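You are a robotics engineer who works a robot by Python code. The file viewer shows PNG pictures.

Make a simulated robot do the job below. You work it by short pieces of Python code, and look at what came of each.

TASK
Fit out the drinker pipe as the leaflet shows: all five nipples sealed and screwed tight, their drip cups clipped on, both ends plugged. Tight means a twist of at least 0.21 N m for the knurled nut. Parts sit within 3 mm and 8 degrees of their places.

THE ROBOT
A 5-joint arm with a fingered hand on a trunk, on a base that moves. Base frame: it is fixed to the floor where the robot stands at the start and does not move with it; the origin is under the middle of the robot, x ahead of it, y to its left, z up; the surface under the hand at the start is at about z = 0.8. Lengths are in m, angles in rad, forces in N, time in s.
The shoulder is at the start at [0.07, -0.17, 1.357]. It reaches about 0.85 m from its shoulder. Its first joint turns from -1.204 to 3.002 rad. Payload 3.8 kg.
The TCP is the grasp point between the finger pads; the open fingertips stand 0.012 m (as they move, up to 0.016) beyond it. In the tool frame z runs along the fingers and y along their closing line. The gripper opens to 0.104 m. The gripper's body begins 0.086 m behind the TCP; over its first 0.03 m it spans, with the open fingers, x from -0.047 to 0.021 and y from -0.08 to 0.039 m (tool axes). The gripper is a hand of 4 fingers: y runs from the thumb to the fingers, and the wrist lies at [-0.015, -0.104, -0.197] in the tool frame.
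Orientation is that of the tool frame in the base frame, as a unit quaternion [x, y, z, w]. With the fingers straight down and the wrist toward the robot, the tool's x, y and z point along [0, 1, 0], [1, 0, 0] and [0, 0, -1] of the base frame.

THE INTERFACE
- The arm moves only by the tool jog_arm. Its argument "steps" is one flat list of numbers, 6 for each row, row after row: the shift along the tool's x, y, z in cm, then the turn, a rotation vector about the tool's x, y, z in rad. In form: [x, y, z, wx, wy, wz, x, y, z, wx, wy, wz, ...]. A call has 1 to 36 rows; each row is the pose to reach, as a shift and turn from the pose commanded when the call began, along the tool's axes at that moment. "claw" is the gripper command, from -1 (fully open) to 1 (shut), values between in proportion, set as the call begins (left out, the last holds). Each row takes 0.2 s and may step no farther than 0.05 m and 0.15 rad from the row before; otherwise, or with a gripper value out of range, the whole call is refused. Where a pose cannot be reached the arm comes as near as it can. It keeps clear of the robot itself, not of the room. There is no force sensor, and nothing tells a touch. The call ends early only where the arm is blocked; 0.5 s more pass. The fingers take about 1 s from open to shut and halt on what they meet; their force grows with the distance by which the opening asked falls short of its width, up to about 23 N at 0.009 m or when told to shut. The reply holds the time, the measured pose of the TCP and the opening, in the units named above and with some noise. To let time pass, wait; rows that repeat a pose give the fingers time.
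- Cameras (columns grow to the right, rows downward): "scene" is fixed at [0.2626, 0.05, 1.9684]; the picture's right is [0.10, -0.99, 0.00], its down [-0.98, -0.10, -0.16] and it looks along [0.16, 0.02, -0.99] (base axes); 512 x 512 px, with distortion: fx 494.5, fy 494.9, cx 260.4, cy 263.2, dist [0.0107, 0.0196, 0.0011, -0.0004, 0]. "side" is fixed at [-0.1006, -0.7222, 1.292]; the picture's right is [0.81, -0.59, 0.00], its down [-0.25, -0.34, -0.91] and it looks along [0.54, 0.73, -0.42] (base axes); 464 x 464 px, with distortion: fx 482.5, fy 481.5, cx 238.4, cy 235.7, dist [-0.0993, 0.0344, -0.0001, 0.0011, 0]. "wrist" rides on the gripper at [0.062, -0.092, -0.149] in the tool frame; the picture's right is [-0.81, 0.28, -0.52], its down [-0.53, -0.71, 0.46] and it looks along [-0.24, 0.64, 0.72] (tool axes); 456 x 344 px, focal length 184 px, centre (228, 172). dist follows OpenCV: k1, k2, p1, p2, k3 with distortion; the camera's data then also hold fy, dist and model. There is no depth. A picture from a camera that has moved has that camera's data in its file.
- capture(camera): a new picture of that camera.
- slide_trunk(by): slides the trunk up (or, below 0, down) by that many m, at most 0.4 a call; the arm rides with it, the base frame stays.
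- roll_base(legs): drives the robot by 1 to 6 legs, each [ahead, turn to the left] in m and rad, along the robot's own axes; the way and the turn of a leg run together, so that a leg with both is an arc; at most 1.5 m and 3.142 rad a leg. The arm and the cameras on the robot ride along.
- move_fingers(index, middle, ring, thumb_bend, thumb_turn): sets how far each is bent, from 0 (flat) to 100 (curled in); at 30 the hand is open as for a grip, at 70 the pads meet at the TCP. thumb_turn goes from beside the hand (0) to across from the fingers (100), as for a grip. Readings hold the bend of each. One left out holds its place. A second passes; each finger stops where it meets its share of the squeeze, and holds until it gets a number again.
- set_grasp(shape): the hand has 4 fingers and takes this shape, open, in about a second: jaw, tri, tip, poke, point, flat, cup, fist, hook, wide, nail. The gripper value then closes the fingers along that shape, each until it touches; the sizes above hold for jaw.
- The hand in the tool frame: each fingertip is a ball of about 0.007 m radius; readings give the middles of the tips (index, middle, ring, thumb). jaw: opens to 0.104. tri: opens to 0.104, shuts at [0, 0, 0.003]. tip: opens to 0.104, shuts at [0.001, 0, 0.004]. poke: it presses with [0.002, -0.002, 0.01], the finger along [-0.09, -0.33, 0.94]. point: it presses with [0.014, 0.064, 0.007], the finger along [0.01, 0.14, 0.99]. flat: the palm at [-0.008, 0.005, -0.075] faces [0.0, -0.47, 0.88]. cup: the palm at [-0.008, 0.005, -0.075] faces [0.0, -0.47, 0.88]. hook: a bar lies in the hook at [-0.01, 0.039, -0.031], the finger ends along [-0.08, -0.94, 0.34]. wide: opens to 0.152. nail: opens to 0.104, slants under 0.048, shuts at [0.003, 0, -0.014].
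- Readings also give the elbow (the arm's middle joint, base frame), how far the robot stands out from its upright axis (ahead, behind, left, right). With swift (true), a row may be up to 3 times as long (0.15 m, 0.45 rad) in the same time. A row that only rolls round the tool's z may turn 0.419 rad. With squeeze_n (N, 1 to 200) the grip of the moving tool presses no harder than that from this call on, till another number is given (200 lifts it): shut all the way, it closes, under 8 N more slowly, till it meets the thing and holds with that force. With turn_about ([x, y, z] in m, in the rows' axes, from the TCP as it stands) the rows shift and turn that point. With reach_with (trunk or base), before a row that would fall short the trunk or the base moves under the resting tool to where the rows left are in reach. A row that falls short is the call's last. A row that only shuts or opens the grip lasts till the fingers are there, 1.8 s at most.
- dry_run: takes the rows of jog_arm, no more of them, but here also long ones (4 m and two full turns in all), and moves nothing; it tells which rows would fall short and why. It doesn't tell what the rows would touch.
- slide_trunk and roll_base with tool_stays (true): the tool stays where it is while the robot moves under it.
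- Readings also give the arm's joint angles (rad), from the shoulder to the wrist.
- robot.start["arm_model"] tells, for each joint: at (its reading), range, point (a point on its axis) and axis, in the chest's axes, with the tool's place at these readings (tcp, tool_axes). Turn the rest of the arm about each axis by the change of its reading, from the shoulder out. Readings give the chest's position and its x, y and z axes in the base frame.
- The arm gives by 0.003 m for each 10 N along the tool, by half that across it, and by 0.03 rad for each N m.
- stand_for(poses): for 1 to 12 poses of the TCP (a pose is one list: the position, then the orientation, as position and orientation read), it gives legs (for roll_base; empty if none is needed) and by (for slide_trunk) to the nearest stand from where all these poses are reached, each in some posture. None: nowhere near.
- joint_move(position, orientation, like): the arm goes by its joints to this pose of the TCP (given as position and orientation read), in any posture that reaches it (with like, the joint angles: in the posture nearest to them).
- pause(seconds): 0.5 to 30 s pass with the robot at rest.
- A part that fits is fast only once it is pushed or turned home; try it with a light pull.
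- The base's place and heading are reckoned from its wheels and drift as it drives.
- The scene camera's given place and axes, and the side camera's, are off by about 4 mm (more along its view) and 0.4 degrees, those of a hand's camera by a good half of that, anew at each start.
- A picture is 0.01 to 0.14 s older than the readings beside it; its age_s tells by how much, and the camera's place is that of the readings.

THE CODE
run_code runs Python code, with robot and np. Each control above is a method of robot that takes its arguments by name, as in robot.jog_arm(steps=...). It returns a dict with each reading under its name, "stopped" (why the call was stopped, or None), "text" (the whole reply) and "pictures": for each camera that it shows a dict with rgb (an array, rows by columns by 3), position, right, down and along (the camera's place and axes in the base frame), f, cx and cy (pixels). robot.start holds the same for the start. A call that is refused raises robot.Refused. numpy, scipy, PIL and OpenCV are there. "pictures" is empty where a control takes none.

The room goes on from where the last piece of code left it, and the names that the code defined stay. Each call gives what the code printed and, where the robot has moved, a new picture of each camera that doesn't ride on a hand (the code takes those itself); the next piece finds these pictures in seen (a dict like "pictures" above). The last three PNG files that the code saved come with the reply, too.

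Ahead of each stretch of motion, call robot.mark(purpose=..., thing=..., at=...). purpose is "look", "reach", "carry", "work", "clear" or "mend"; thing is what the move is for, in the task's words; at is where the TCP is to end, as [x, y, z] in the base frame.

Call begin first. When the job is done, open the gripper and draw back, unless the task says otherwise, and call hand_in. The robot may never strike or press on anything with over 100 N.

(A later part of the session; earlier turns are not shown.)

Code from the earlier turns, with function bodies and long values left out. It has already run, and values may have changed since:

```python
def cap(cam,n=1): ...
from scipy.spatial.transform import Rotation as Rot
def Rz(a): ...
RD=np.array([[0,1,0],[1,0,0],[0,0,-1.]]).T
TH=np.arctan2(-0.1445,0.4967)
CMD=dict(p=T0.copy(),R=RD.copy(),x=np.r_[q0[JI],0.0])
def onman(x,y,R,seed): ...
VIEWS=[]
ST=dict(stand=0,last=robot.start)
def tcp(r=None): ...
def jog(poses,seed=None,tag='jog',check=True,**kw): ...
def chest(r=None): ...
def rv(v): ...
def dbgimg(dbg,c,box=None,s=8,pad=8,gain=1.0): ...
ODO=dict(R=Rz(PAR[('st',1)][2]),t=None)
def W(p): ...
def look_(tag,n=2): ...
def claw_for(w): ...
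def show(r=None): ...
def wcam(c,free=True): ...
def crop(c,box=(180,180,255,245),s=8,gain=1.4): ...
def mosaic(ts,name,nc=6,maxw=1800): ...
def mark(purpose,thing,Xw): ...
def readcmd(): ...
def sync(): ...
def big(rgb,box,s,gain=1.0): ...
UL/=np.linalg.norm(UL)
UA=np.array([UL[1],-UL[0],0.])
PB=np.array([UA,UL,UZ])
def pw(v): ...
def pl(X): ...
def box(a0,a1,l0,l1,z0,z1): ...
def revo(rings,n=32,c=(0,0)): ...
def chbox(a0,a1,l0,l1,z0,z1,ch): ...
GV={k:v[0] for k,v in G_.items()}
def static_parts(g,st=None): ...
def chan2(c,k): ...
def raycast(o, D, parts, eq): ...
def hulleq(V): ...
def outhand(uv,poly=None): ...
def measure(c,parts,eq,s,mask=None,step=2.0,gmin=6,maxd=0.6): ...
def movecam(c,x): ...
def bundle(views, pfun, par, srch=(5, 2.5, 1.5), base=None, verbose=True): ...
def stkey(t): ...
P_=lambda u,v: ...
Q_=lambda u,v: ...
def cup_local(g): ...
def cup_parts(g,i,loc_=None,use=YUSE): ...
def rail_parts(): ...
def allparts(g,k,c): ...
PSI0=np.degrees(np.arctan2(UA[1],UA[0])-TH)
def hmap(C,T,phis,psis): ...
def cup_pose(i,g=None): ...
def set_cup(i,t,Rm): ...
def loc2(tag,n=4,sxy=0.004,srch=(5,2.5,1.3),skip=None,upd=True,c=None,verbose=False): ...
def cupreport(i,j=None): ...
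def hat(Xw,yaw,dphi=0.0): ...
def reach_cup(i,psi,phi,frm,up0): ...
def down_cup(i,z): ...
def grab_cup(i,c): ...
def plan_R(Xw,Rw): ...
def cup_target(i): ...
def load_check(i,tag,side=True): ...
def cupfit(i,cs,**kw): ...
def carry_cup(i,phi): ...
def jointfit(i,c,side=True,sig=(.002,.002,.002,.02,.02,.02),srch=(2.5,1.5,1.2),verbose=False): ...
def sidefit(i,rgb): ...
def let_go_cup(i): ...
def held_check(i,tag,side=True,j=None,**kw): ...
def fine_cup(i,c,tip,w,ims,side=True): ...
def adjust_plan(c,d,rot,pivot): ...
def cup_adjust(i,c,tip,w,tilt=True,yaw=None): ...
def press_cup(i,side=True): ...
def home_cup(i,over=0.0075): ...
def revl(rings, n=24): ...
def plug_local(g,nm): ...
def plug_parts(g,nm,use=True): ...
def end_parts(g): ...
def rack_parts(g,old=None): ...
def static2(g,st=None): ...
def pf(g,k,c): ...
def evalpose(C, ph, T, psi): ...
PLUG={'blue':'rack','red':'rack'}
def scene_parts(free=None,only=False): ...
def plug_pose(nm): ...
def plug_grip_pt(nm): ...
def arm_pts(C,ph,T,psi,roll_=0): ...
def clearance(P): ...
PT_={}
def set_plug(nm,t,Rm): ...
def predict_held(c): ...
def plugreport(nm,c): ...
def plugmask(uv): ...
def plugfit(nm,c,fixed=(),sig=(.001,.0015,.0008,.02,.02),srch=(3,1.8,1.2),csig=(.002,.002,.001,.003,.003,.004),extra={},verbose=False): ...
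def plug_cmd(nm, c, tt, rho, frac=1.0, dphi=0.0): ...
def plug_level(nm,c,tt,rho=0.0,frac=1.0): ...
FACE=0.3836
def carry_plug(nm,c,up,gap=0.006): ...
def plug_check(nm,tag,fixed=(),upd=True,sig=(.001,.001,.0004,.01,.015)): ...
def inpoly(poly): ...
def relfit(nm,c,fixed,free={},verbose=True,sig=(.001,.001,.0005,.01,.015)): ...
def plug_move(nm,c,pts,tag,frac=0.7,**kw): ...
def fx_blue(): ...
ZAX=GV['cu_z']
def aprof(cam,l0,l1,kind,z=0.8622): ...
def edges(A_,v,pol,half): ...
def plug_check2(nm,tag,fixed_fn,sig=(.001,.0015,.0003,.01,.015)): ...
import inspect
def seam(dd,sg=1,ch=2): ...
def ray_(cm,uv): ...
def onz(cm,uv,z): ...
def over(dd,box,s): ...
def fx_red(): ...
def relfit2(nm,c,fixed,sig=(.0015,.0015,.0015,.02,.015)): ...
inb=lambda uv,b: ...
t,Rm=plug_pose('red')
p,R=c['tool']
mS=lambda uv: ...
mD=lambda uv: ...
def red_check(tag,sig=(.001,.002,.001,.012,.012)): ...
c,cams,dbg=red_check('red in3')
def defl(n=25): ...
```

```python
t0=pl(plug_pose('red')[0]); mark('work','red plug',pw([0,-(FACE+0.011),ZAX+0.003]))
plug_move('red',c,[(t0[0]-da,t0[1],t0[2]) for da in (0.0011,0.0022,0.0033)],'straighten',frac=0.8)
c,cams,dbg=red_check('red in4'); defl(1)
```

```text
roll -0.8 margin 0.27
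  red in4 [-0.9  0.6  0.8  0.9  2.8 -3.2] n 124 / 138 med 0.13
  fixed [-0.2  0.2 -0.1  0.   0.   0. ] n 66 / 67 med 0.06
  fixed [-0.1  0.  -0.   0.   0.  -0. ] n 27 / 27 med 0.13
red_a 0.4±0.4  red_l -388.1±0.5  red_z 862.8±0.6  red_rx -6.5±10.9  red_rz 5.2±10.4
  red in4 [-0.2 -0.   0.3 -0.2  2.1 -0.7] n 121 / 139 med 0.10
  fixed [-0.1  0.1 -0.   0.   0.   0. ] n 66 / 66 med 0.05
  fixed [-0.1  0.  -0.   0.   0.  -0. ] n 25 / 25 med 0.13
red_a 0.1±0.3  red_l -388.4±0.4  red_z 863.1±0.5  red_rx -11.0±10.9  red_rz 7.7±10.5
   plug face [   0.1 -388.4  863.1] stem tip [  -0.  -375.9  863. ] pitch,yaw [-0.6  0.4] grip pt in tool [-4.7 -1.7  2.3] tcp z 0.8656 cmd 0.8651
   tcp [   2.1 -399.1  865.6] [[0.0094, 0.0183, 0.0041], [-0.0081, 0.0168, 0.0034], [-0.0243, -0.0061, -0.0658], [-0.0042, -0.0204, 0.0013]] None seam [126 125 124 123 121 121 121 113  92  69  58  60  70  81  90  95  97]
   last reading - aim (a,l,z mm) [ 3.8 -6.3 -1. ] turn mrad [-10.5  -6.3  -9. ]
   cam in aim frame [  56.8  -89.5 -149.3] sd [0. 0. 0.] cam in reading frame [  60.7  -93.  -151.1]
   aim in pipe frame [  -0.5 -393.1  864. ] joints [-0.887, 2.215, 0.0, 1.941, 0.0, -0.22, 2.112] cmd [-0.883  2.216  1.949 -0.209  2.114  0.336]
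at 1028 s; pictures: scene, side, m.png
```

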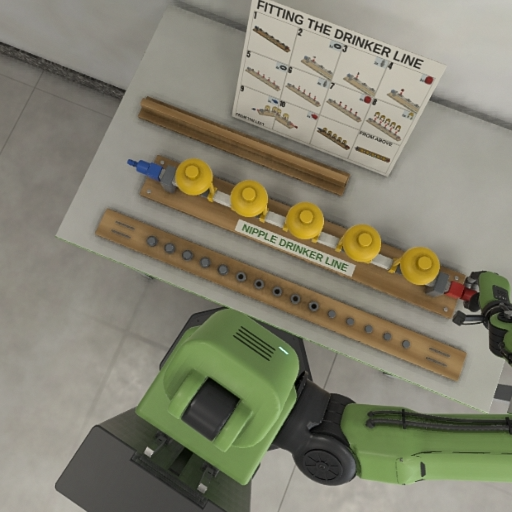

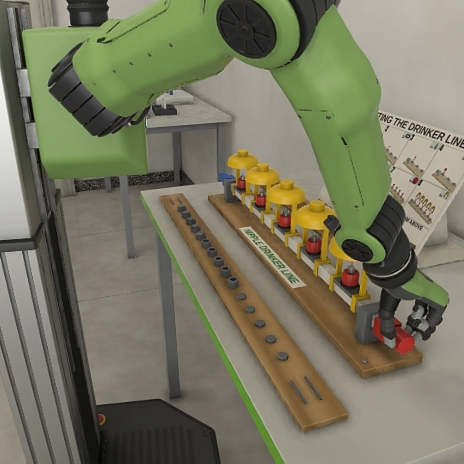

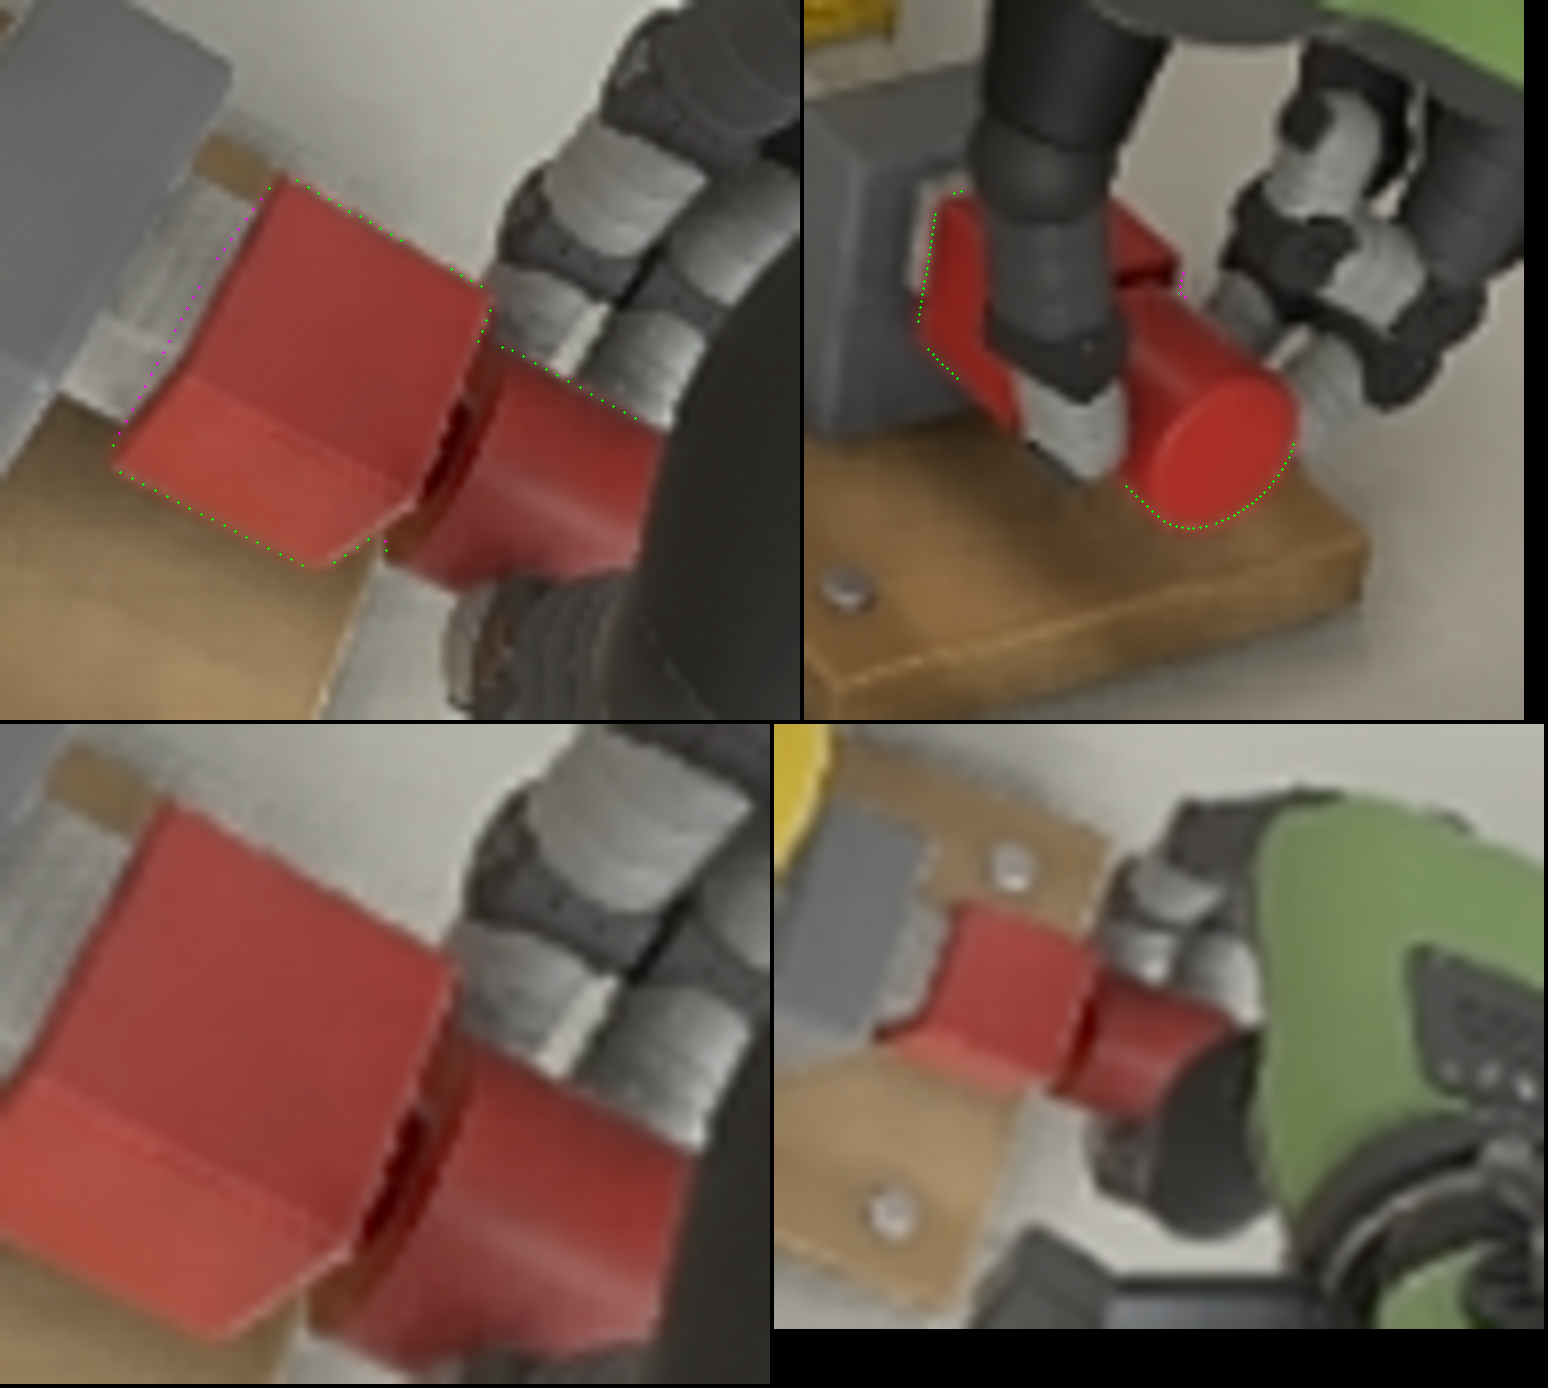

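```python
t0=pl(plug_pose('red')[0])
plug_move('red',c,[(t0[0],t0[1],t0[2]-dz) for dz in (0.0008,0.0016,0.0024)],'straighten',frac=0.6)
c,cams,dbg=red_check('red in5'); defl(1)
```

```text
roll 0.9 margin 0.26
  red in5 [ 0.2  2.4  1.1  0.   2.4 -0.1] n 121 / 138 med 0.09
  fixed [-0.1  0.2 -0.   0.   0.   0. ] n 66 / 66 med 0.04
  fixed [-0.1  0.  -0.   0.   0.  -0. ] n 25 / 25 med 0.05
red_a -0.0±0.3  red_l -387.6±0.4  red_z 861.7±0.5  red_rx -0.4±10.8  red_rz -0.9±10.3
  red in5 [-0.1  0.1  0.2 -0.2  2.1 -0.2] n 121 / 139 med 0.09
  fixed [-0.1  0.2 -0.   0.   0.   0. ] n 65 / 65 med 0.04
  fixed [-0.1  0.  -0.   0.   0.  -0. ] n 25 / 25 med 0.05
red_a -0.0±0.3  red_l -387.6±0.4  red_z 861.8±0.5  red_rx -0.9±10.8  red_rz -1.9±10.4
   plug face [  -0.  -387.6  861.8] stem tip [  -0.  -375.1  861.8] pitch,yaw [-0.1 -0.1] grip pt in tool [-4.2 -1.8  1.9] tcp z 0.8639 cmd 0.8626
   tcp [   1.9 -398.8  863.9] [[0.0094, 0.0183, 0.0041], [-0.0081, 0.0168, 0.0034], [-0.0243, -0.0061, -0.0658], [-0.0042, -0.0204, 0.0013]] None seam [127 127 126 125 124 124 124 117  97  75  63  63  70  80  89  95  97]
   last reading - aim (a,l,z mm) [ 2.9 -8.1  1.1] turn mrad [ -3.2 -12.7 -11.6]
   cam in aim frame [  57.2  -89.3 -149.9] sd [0. 0. 0.] cam in reading frame [  63.9  -90.9 -149.5]
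   aim in pipe frame [  -0.4 -393.1  861.3] joints [-0.888, 2.222, 0.0, 1.929, 0.0, -0.197, 2.131] cmd [-0.895  2.231  1.936 -0.193  2.136  0.338]
at 1029 s; pictures: scene, side, m.png
```

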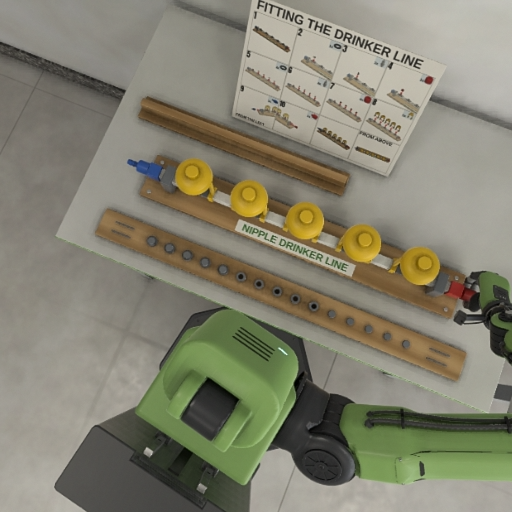

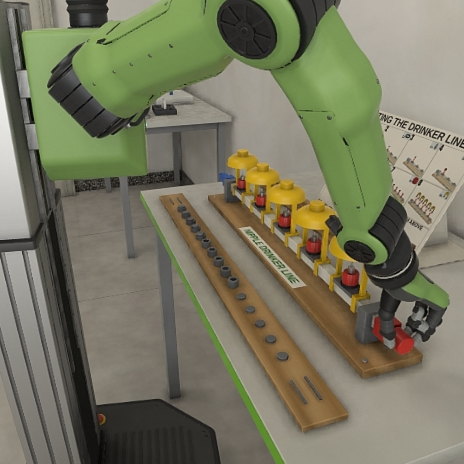

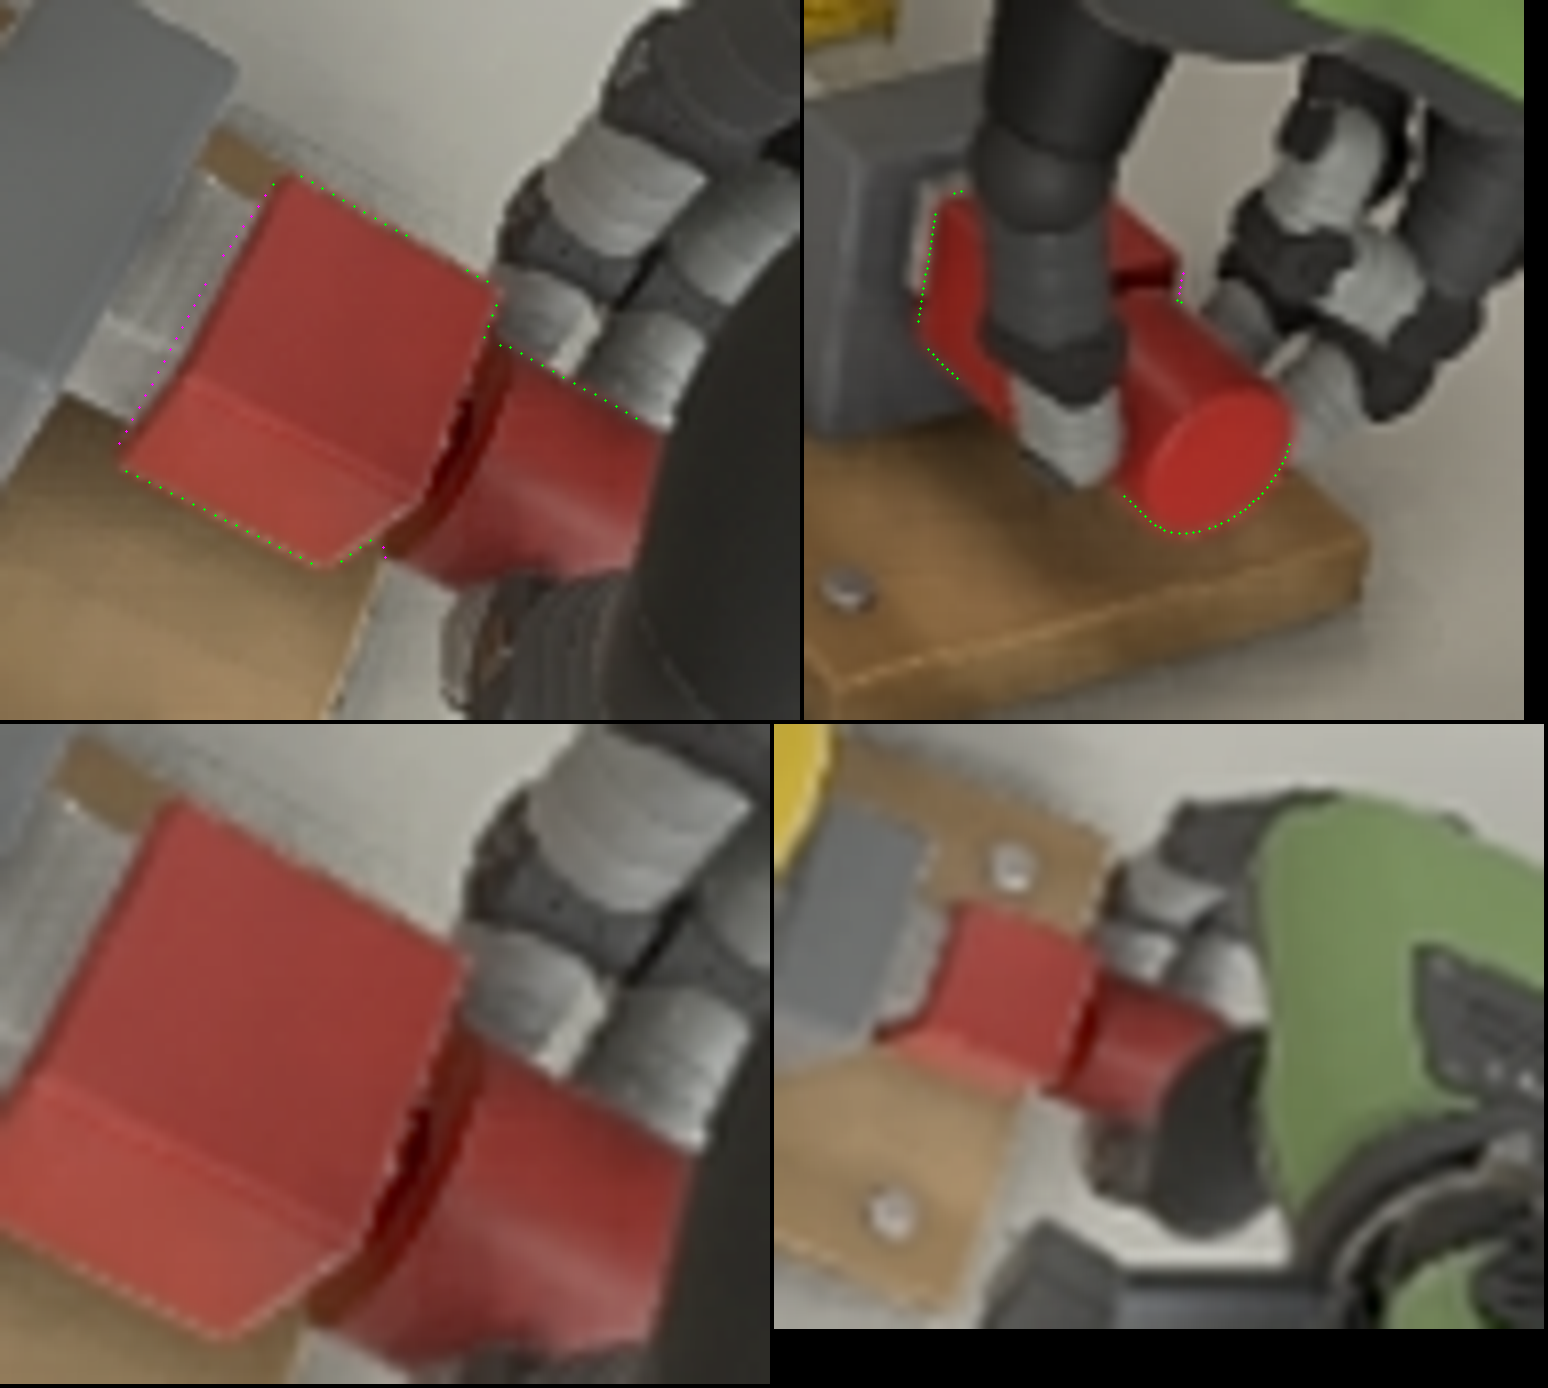

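```python
t0=pl(plug_pose('red')[0]); print(t0)
mark('reach','red plug',pw([-0.007,-0.437,ZAX+0.003]))
plug_move('red',c,[(t0[0]+0.001,t0[1]-0.003,t0[2]+0.0003),(t0[0]+0.002,t0[1]-0.0065,t0[2]+0.0007)],'ease',frac=0.0)
PLUG['red']='on'
pts=[(t0[0],t0[1]-dl,t0[2]) for dl in (0.0005,0.002,0.008,0.018,0.029,0.037,0.040)]
plug_move('red',c,pts,'back',frac=0.0,claw=claw_for(0.038))
mD=lambda uv:inb(uv,(370,313,430,365))
c=loc2('red behind',10); show(); print(ST['last']['fingertips'],np.round(pl(c['tool'][0])*1e3,1))
fx=fx_red()
mosaic([over(c,(130,130,260,240),7),over(fx[0][0],(360,295,450,375),9),over(fx[1][0],(435,265,505,320),12)],'m.png',2)
```

```text
[-0.     -0.3876  0.8618]
   roll -0.2 margin 0.26
   roll -2.2 margin 0.28
   WEAK LOC 185 274
t 1031.9 table [ 0.5224 -0.3081  0.8621] zc 0.8637 dz -1.6 yaw_t -1.0 rad [-0.002 -0.    -0.003] w 0.0383 bend [55.0, 55.0, 95.0, 55.0, 100.0]
[[0.0086, 0.0271, 0.0049], [-0.0091, 0.0265, 0.0038], [-0.0256, -0.0074, -0.0551], [-0.0001, -0.0269, 0.0032]] [   0.2 -438.   863.7]
at 1032 s; pictures: scene, side, m.png
```

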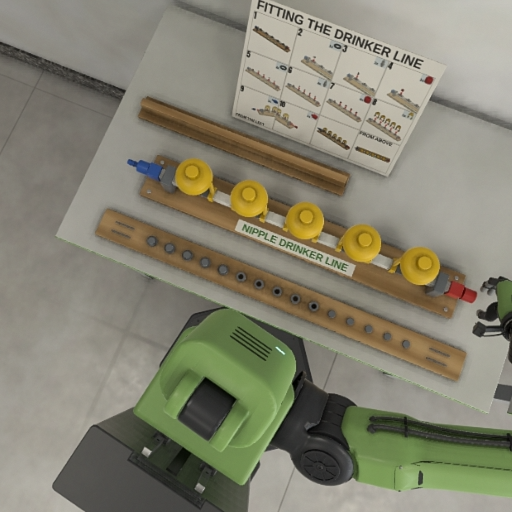

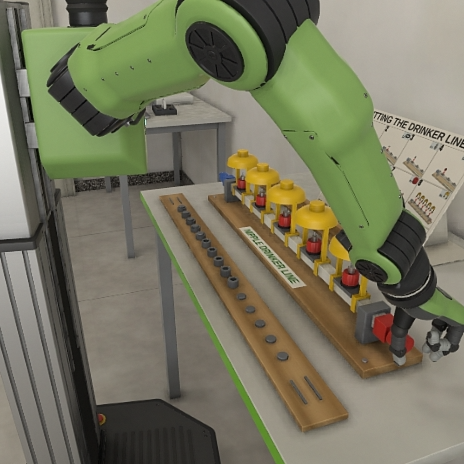

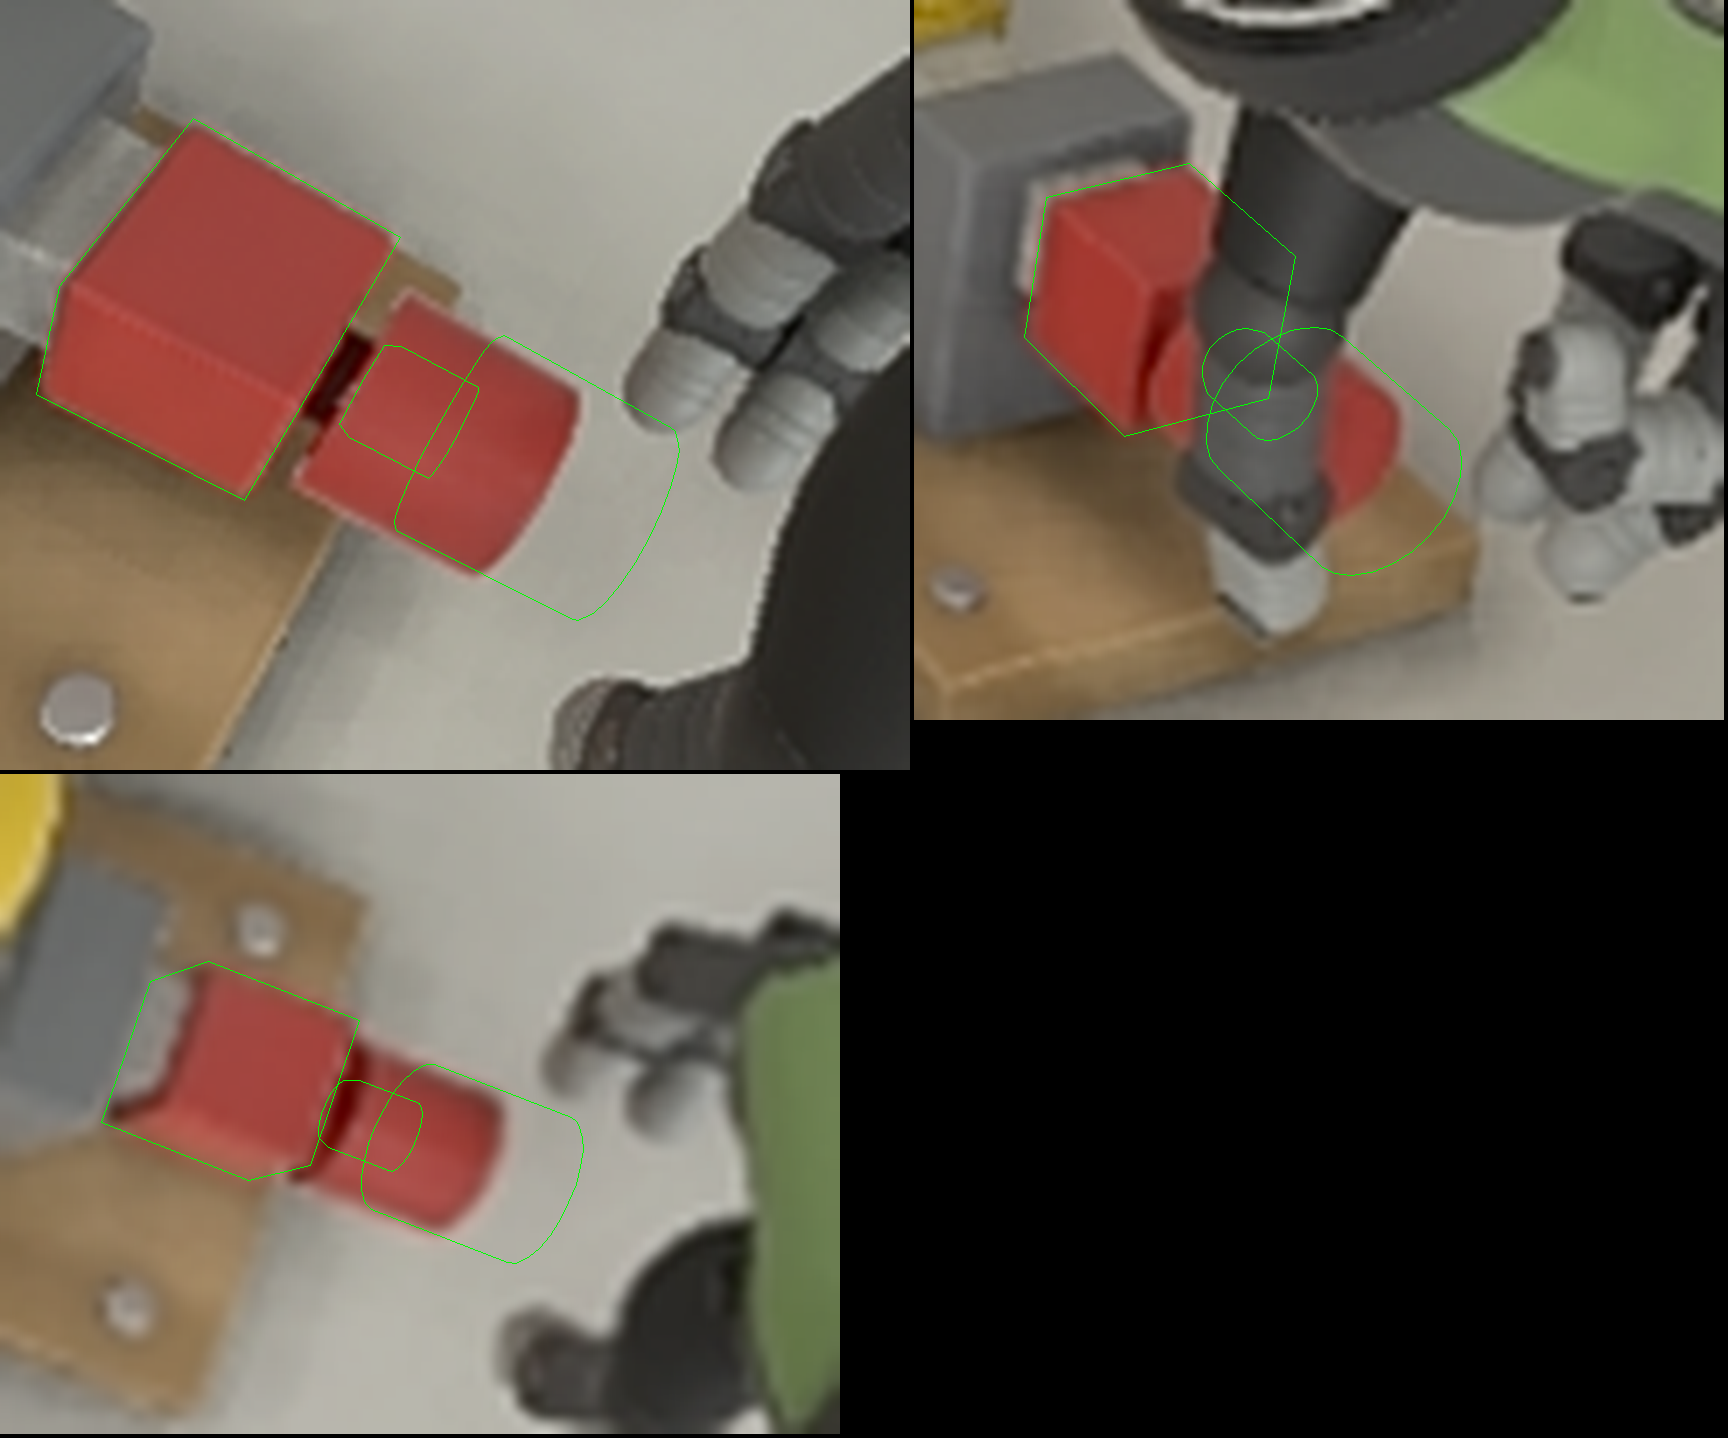

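```python
mD=lambda uv:inb(uv,(370,313,430,365))&((uv[:,0]<389)|(uv[:,0]>408)); mS=lambda uv:inb(uv,(446,279,479,310))&~((uv[:,0]<451)&(uv[:,1]<294))
c,cams,dbg=red_check('red behind')
RT0=Rz(TH+np.radians(PSI0))@RD
def tip_cmd(c,tip,Xw,tilt,rho):
    p,R=c['tool']; Rw=rv(UL*rho)@rv(UA*tilt)@RT0; cc,B=chest(); M=B.T@ODO['R'].T
    d=M@(Xw-Rw@tip-p); Rn=M@Rw@R.T@M.T@CMD['R']; p0=CMD['p']; seed=CMD['x'].copy(); seed[5]=-p0[2]; pa,seed,m=onman(p0[0],p0[1],CMD['R'],seed); q=p0+d
    for s in np.linspace(0,1,5)[1:]: pb,seed,m=onman(*(p0+(q-p0)*s)[:2],rv(Rot.from_matrix(Rn@CMD['R'].T).as_rotvec()*s)@CMD['R'],seed)
    return p0+pb-pa,Rn,seed,m,(pb-pa)[2]-d[2]
def tip_level(c,tip,Xw,tilt,rho=0.0):
    for it in range(8):
        pn,Rn,sd,m,e=tip_cmd(c,tip,Xw,tilt,rho)
        if abs(e)<2e-5: break
        rho-=np.clip(e/((tip_cmd(c,tip,Xw,tilt,rho+0.002)[4]-e)/0.002),-0.05,0.05)
    return pn,Rn,sd,m,rho,e
sync(); p,R=c['tool']; print('now roll,tilt',np.round(np.degrees(PB@Rot.from_matrix(R@RT0.T).as_rotvec()),1))
TIP=np.array([0.009,0.006,0.004])
for tl in (5,7,10):
  for l_ in (-0.4275,-0.415):
    pn,Rn,sd,m,rho,e=tip_level(c,TIP,pw([0,l_,ZAX]),np.radians(tl)); print(tl,l_,'roll %.1f margin %.2f e %.4f'%(np.degrees(rho),m,e),np.round(sd,2))
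print(robot.start['arm_model'])
```

```text
red behind [-0.6  0.2  1.1 -1.   2.  -1.5] n 184 / 187 med 0.11
  fixed [-0.1  0.1  0.1  0.   0.   0. ] n 89 / 89 med 0.14
  fixed [-0.  -0.1  0.  -0.   0.  -0. ] n 72 / 72 med 0.15
red_a 0.1±0.2  red_l -387.4±0.1  red_z 861.4±0.2  red_rx 0.9±8.1  red_rz -11.4±7.0
  red behind [-0.1 -0.   0.2 -0.6  1.7 -0.4] n 179 / 183 med 0.11
  fixed [-0.1  0.1  0.1  0.   0.   0. ] n 88 / 88 med 0.14
  fixed [-0.  -0.1  0.  -0.   0.  -0. ] n 75 / 76 med 0.14
red_a 0.2±0.2  red_l -387.5±0.1  red_z 861.4±0.3  red_rx -0.9±8.0  red_rz -14.1±7.1
   plug face [   0.2 -387.5  861.4] stem tip [   0.4 -374.9  861.4] pitch,yaw [-0.  -0.8] grip pt in tool [35.1 -0.1  5. ] tcp z 0.8645 cmd 0.8637
   tcp [  -0.5 -438.   864.5] [[0.0086, 0.0271, 0.0049], [-0.0091, 0.0265, 0.0038], [-0.0256, -0.0074, -0.0551], [-0.0001, -0.0269, 0.0032]] None seam [143 143 143 143 141 141 142 136 117  90  71  68  80 102 123 135 138]
now roll,tilt [ 3.1  1.5 -1.1]
5 -0.4275 roll 0.6 margin 0.30 e -0.0000 [-0.85  2.06  1.81 -0.04  1.98  0.34]
5 -0.415 roll 1.2 margin 0.30 e -0.0000 [-0.86  2.09  1.85 -0.07  2.    0.34]
7 -0.4275 roll 2.5 margin 0.28 e -0.0000 [-0.87  2.09  1.77  0.03  2.02  0.34]
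7 -0.415 roll 2.9 margin 0.28 e 0.0000 [-0.87  2.11  1.81 -0.    2.04  0.34]
10 -0.4275 roll 6.3 margin 0.25 e -0.0000 [-0.9   2.14  1.71  0.14  2.11  0.34]
10 -0.415 roll 6.3 margin 0.26 e -0.0000 [-0.9   2.15  1.75  0.1   2.12  0.34]
{'at': [-0.92502, 2.33752, 0.0, 2.39197, 0.0, -0.82118, 2.33752], 'range': [[-1.15192, 2.96706], [-0.40143, 2.56563], [0.0, 0.0], [0.03491, 2.51327], [0.0, 0.0], [-2.00713, 2.00713], [-3.00197, 3.00197]], 'point': [[0.0699, -0.1001, 0.0001], [0.0699, -0.1693, 0.0001], [0.1264, -0.2426, 0.0427], [0.2759, -0.4138, 0.1183], [0.3005, -0.3805, 0.0323], [0.3014, -0.279, -0.1315], [0.3345, -0.279, -0.1755]], 'axis': [[0.0, -1.0, 0.0002], [-0.6019, 0.0002, 0.7986], [0.0, 0.0, 0.0], [0.5751, 0.6938, 0.4334], [0.0, 0.0, 0.0], [0.5751, 0.6938, 0.4334], [0.6019, -0.0002, -0.7986]], 'slides': [False, False, False, False, False, False, False], 'tcp': [0.4059, -0.264, -0.3288], 'tool_axes': [[0.0, 1.0, -0.0002], [1.0, 0.0, 0.0001], [0.0001, -0.0002, -1.0]]}
at 1032 s; pictures: scene, side, m.png
```

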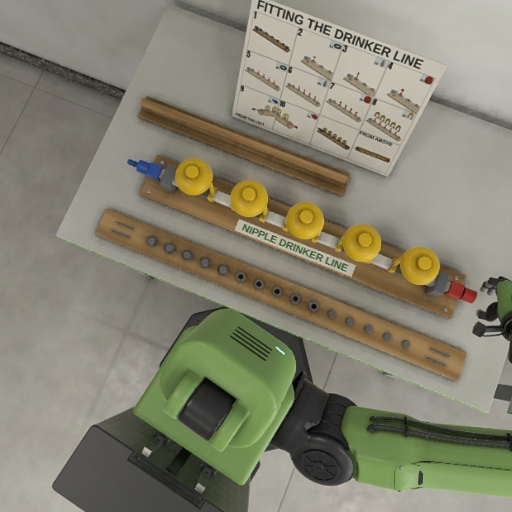

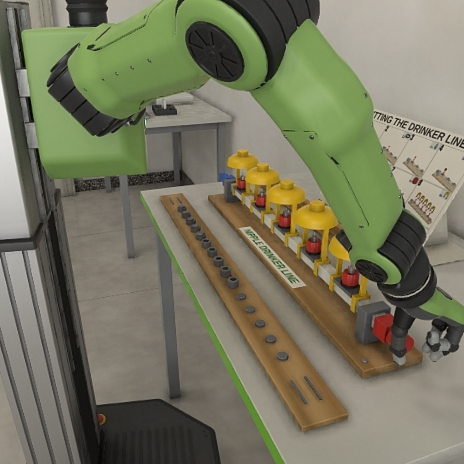

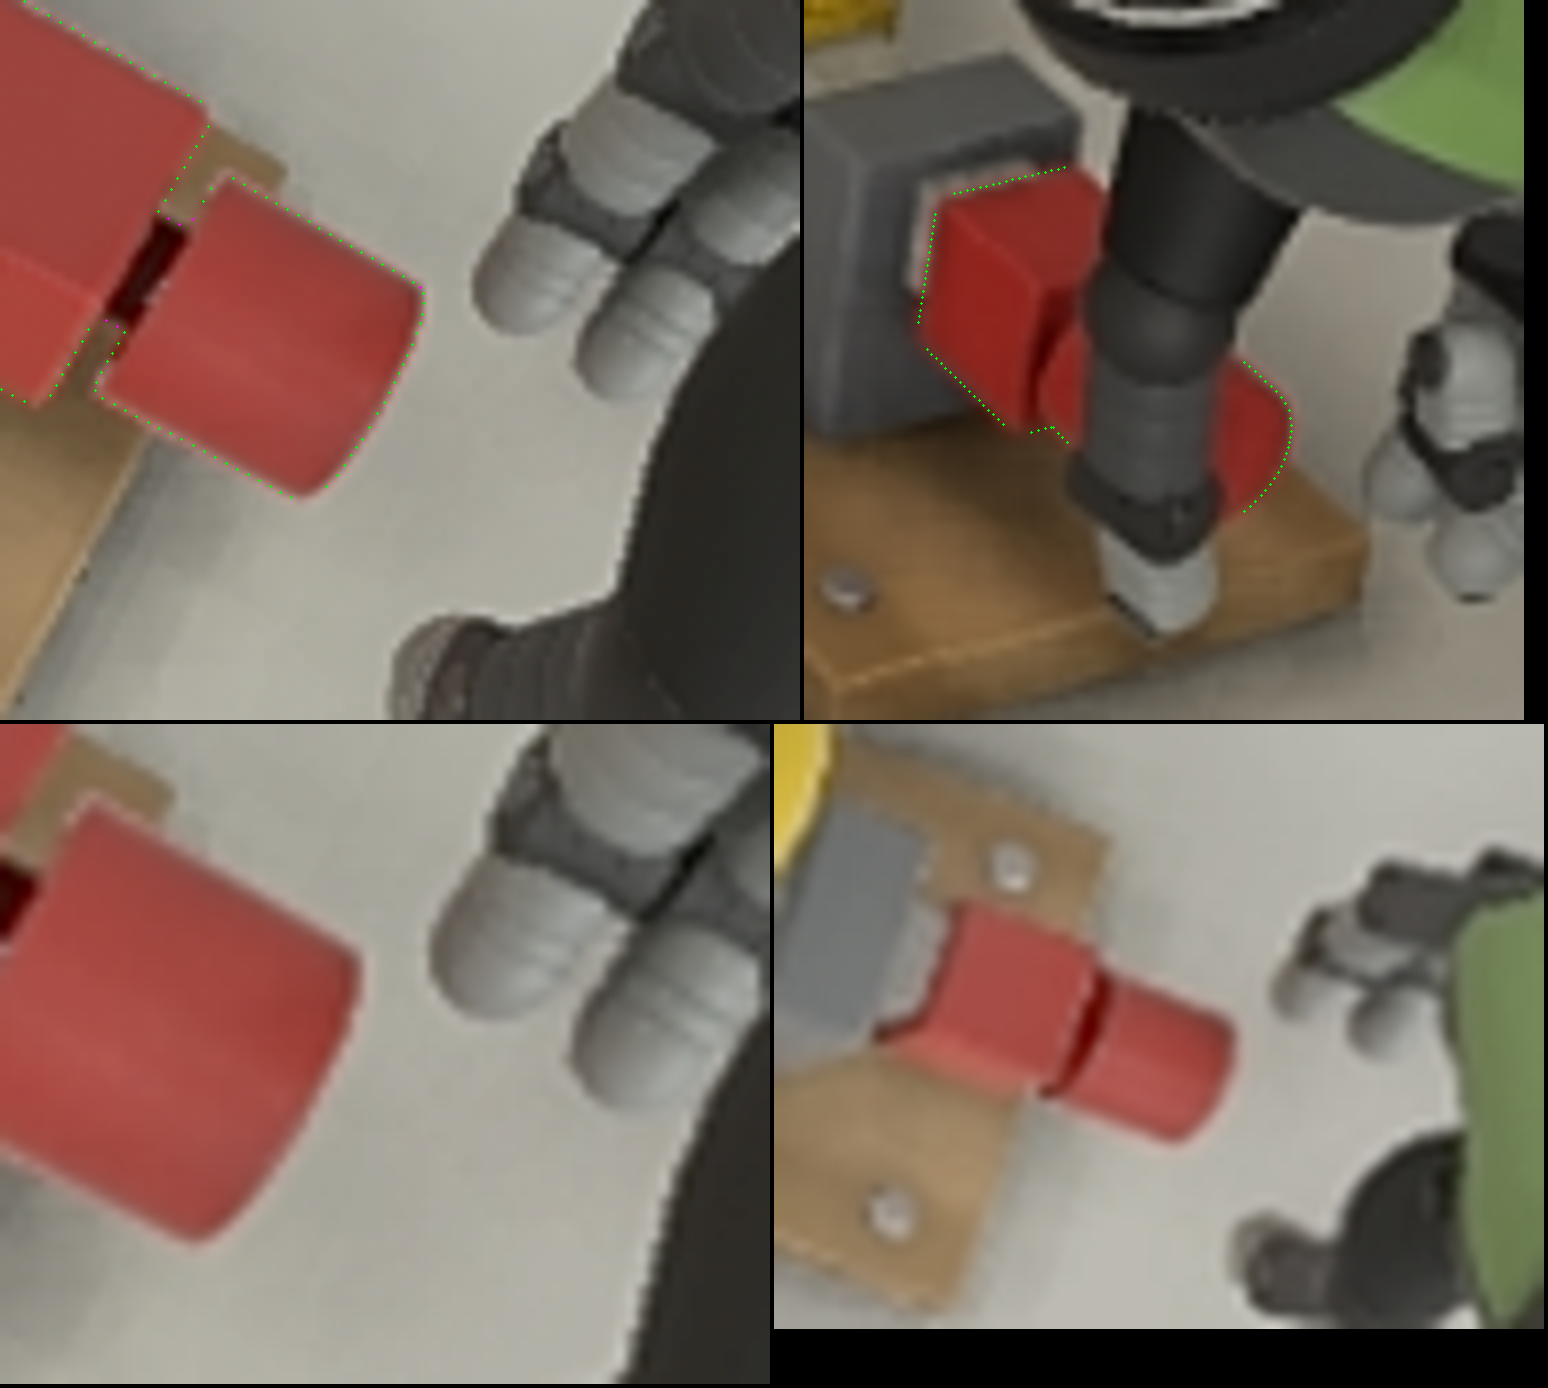

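```python
ZP=0.8617; TL=np.radians(9)
o=[];rho=np.radians(1.5); t00=p+R@TIP
for s in (0.2,0.5,0.8,1.0):
    pn,Rn,sd,m,rho,e=tip_level(c,TIP,t00+(pw([0,-0.4275,ZP])-t00)*s,np.radians(3.1)+(TL-np.radians(3.1))*s,rho); o.append((pn,Rn))
print(np.degrees(rho),m)
jog(o,sd,'behind',claw=1.0,squeeze_n=20)
def tip_check(tag):
    c=look_(tag,10); fx=fx_red(); sig=(.001,.003,.001,.012,.012)
    for k in range(2): g,cams,dbg=relfit2q('red',c,fx,sig); GV.update(g); c=cams[0]
    plugreport('red',c); p,R=c['tool']; ft=np.array(ST['last']['fingertips'])
    print('   index tip',np.round(pl(p+R@ft[0])*1e3,1),'tcp',np.round(pl(p)*1e3,1),ST['last']['fingertips'],ST['last']['stopped'],'\n   seam',np.round(seam(cams[2],-1,0)).astype(int))
    mosaic([dbgimg(dbg[0],c,box=(150,140,260,240),s=7,gain=1.3),dbgimg(dbg[1],cams[1],box=(360,295,450,375),s=9),crop(c,(165,150,245,220),10,1.4),dbgimg(dbg[2],cams[2],box=(435,265,505,320),s=12,gain=1.4)],'m.png',2)
    return c,cams,dbg
exec(inspect.getsource(relfit2).replace('def relfit2','def relfit2q').replace('srch=(3,2,1.3))','srch=(3,2,1.3),verbose=False)'))
mD=lambda uv:inb(uv,(370,313,430,365))&(uv[:,0]<389)
c,cams,dbg=tip_check('tip behind')
```

```text
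5.201064262803976 0.2599597595850629
   plug face [   0.4 -387.5  860.8] stem tip [   0.5 -374.9  860.9] pitch,yaw [ 0.5 -0.6] grip pt in tool [33.1  6.3  8.3] tcp z 0.8642 cmd 0.8639
   index tip [  -0.2 -426.4  859.2] tcp [  -5.8 -436.7  864.2] [[0.0094, 0.006, 0.006], [-0.0095, 0.0082, 0.0035], [-0.0256, -0.0074, -0.0551], [-0.0002, -0.0124, 0.0035]] None 
   seam [143 143 143 142 141 140 140 132 110  83  66  66  80 101 120 130 132]
at 1033 s; pictures: scene, side, m.png
```

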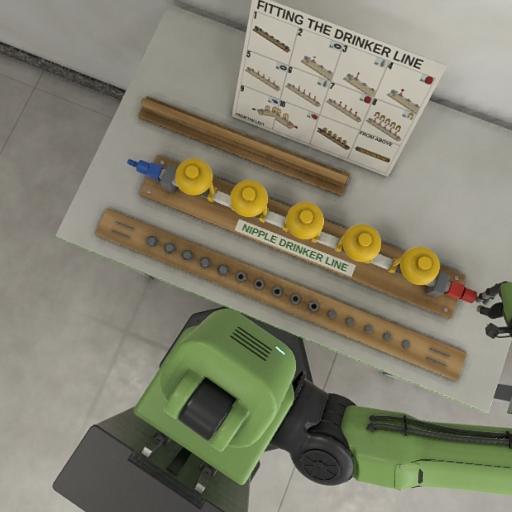

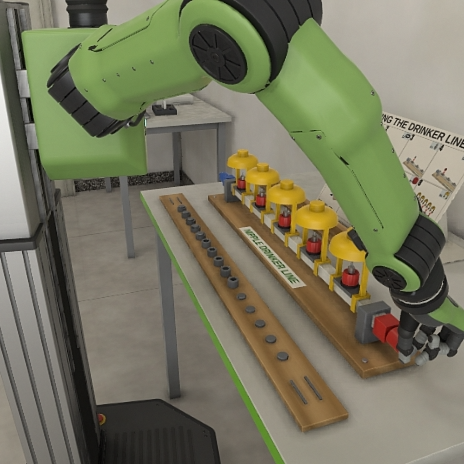

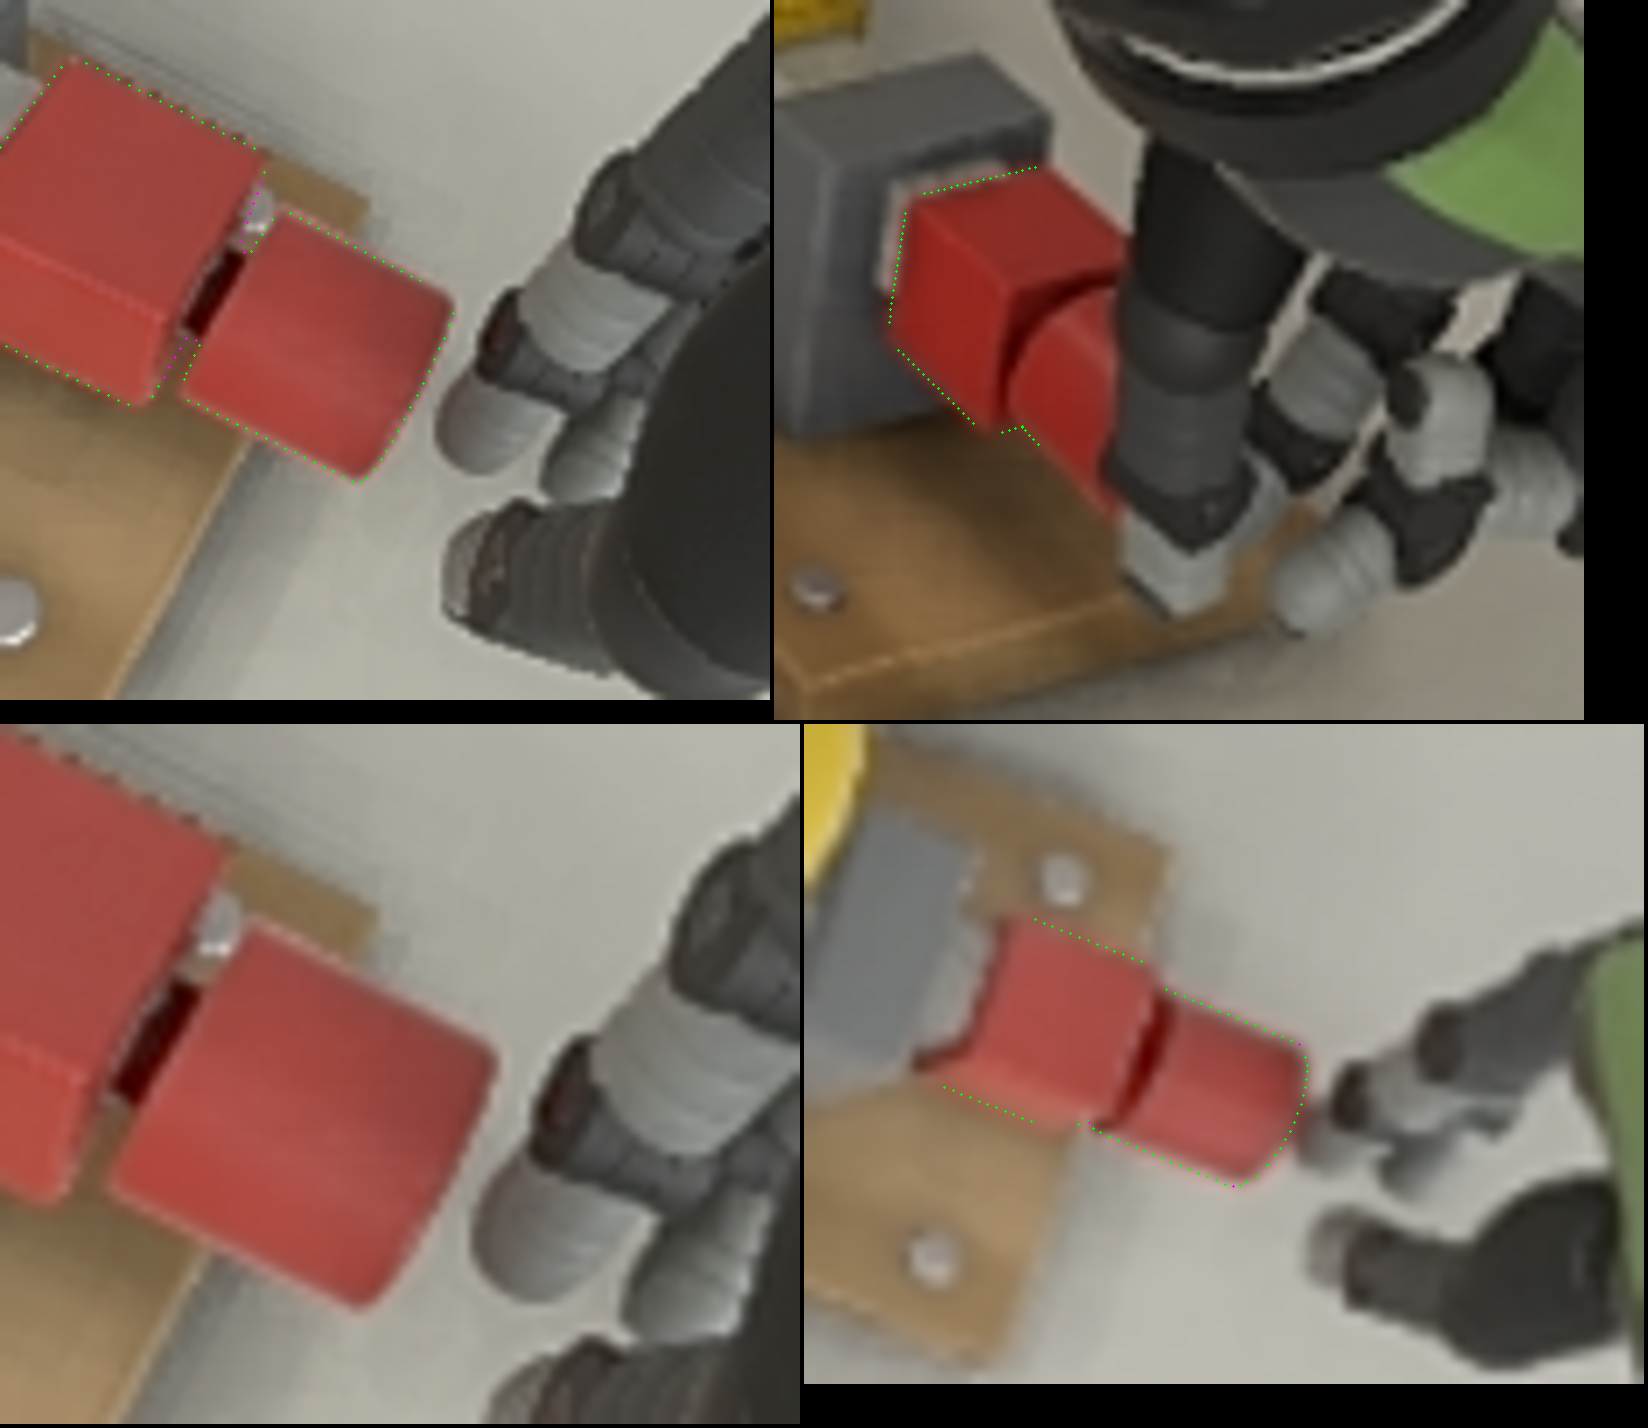

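```python
mark('work','red plug',pw([-0.006,-0.429,ZAX+0.003]))
def tip_move(c,dls,tag,**kw):
    p,R=c['tool']; tip=np.array(ST['last']['fingertips'][0]); t0=p+R@tip; w=PB@Rot.from_matrix(R@RT0.T).as_rotvec(); R0=R.copy(); o=[]; rho=0.0
    global RT0
    keep=RT0; RT0=R0
    try:
        for d in dls:
            pn,Rn,sd,m,rho,e=tip_level(c,tip,t0+PB.T@np.array(d),0.0,rho); o.append((pn,Rn))
            if m<0.05 or abs(rho)>0.1 or abs(e)>2e-4: raise RuntimeError((m,rho,e))
    finally: RT0=keep
    print('   roll %.1f'%np.degrees(rho)); return jog(o,sd,tag,check=False,**kw)
```

```text
Traceback (most recent call last):
  File "code243", line 4
SyntaxError: name 'RT0' is used prior to global declaration
at 1033 s; pictures: none, as the robot has not moved
```

```python
mark('work','red plug',pw([-0.006,-0.429,ZAX+0.003]))
def tip_move(c,dls,tag,**kw):
    global RT0
    p,R=c['tool']; tip=np.array(ST['last']['fingertips'][0]); t0=p+R@tip; o=[]; rho=0.0
    keep=RT0; RT0=R.copy()
    try:
        for d in dls:
            pn,Rn,sd,m,rho,e=tip_level(c,tip,t0+PB.T@np.array(d),0.0,rho); o.append((pn,Rn))
            if m<0.05 or abs(rho)>0.1 or abs(e)>2e-4: raise RuntimeError((m,rho,e))
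    finally: RT0=keep
    print('   roll %.1f'%np.degrees(rho)); return jog(o,sd,tag,check=False,**kw)
r=tip_move(c,[(0,0.002,0.001),(0,0.004,0.001),(-0.0002,0.006,0.001),(-0.0004,0.008,0.001),(-0.0006,0.010,0.001),(-0.0008,0.012,0.0009),(-0.001,0.014,0.0008)],'press')
mD=lambda uv:inb(uv,(370,313,430,365))&(uv[:,0]<385); mS=lambda uv:inb(uv,(446,279,477,310))&~((uv[:,0]<451)&(uv[:,1]<294))&~((uv[:,0]>472)&(uv[:,1]>295))
GV['red_l']=-0.3855
c,cams,dbg=tip_check('tip press1'); defl(1)
```

```text
roll -0.8
   plug face [   0.6 -387.5  860.7] stem tip [   0.6 -374.9  860.9] pitch,yaw [ 1.  -0.1] grip pt in tool [25.5  6.3  8.5] tcp z 0.8655 cmd 0.8646
   index tip [  -5.8 -420.4  863.3] tcp [  -5.6 -429.2  865.5] [[0.0083, -0.0001, 0.0035], [-0.0109, -0.0027, 0.0006], [-0.0243, -0.0036, -0.0663], [0.0004, 0.003, -0.0009]] None 
   seam [140 139 139 138 136 136 136 130 110  84  67  65  77  97 116 127 129]
   last reading - aim (a,l,z mm) [ 1.6 -6.3 -0.1] turn mrad [-9.4 -9.6 -5.8]
   cam in aim frame [  56.8  -91.6 -150.8] sd [0. 0. 0.] cam in reading frame [  61.2  -92.  -151.3]
   aim in pipe frame [  -6.3 -423.2  863.2] joints [-0.878, 2.119, 0.0, 1.777, 0.0, 0.047, 2.077] cmd [-0.878  2.12   1.784  0.053  2.079  0.337]
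at 1035 s; pictures: scene, side, m.png
```

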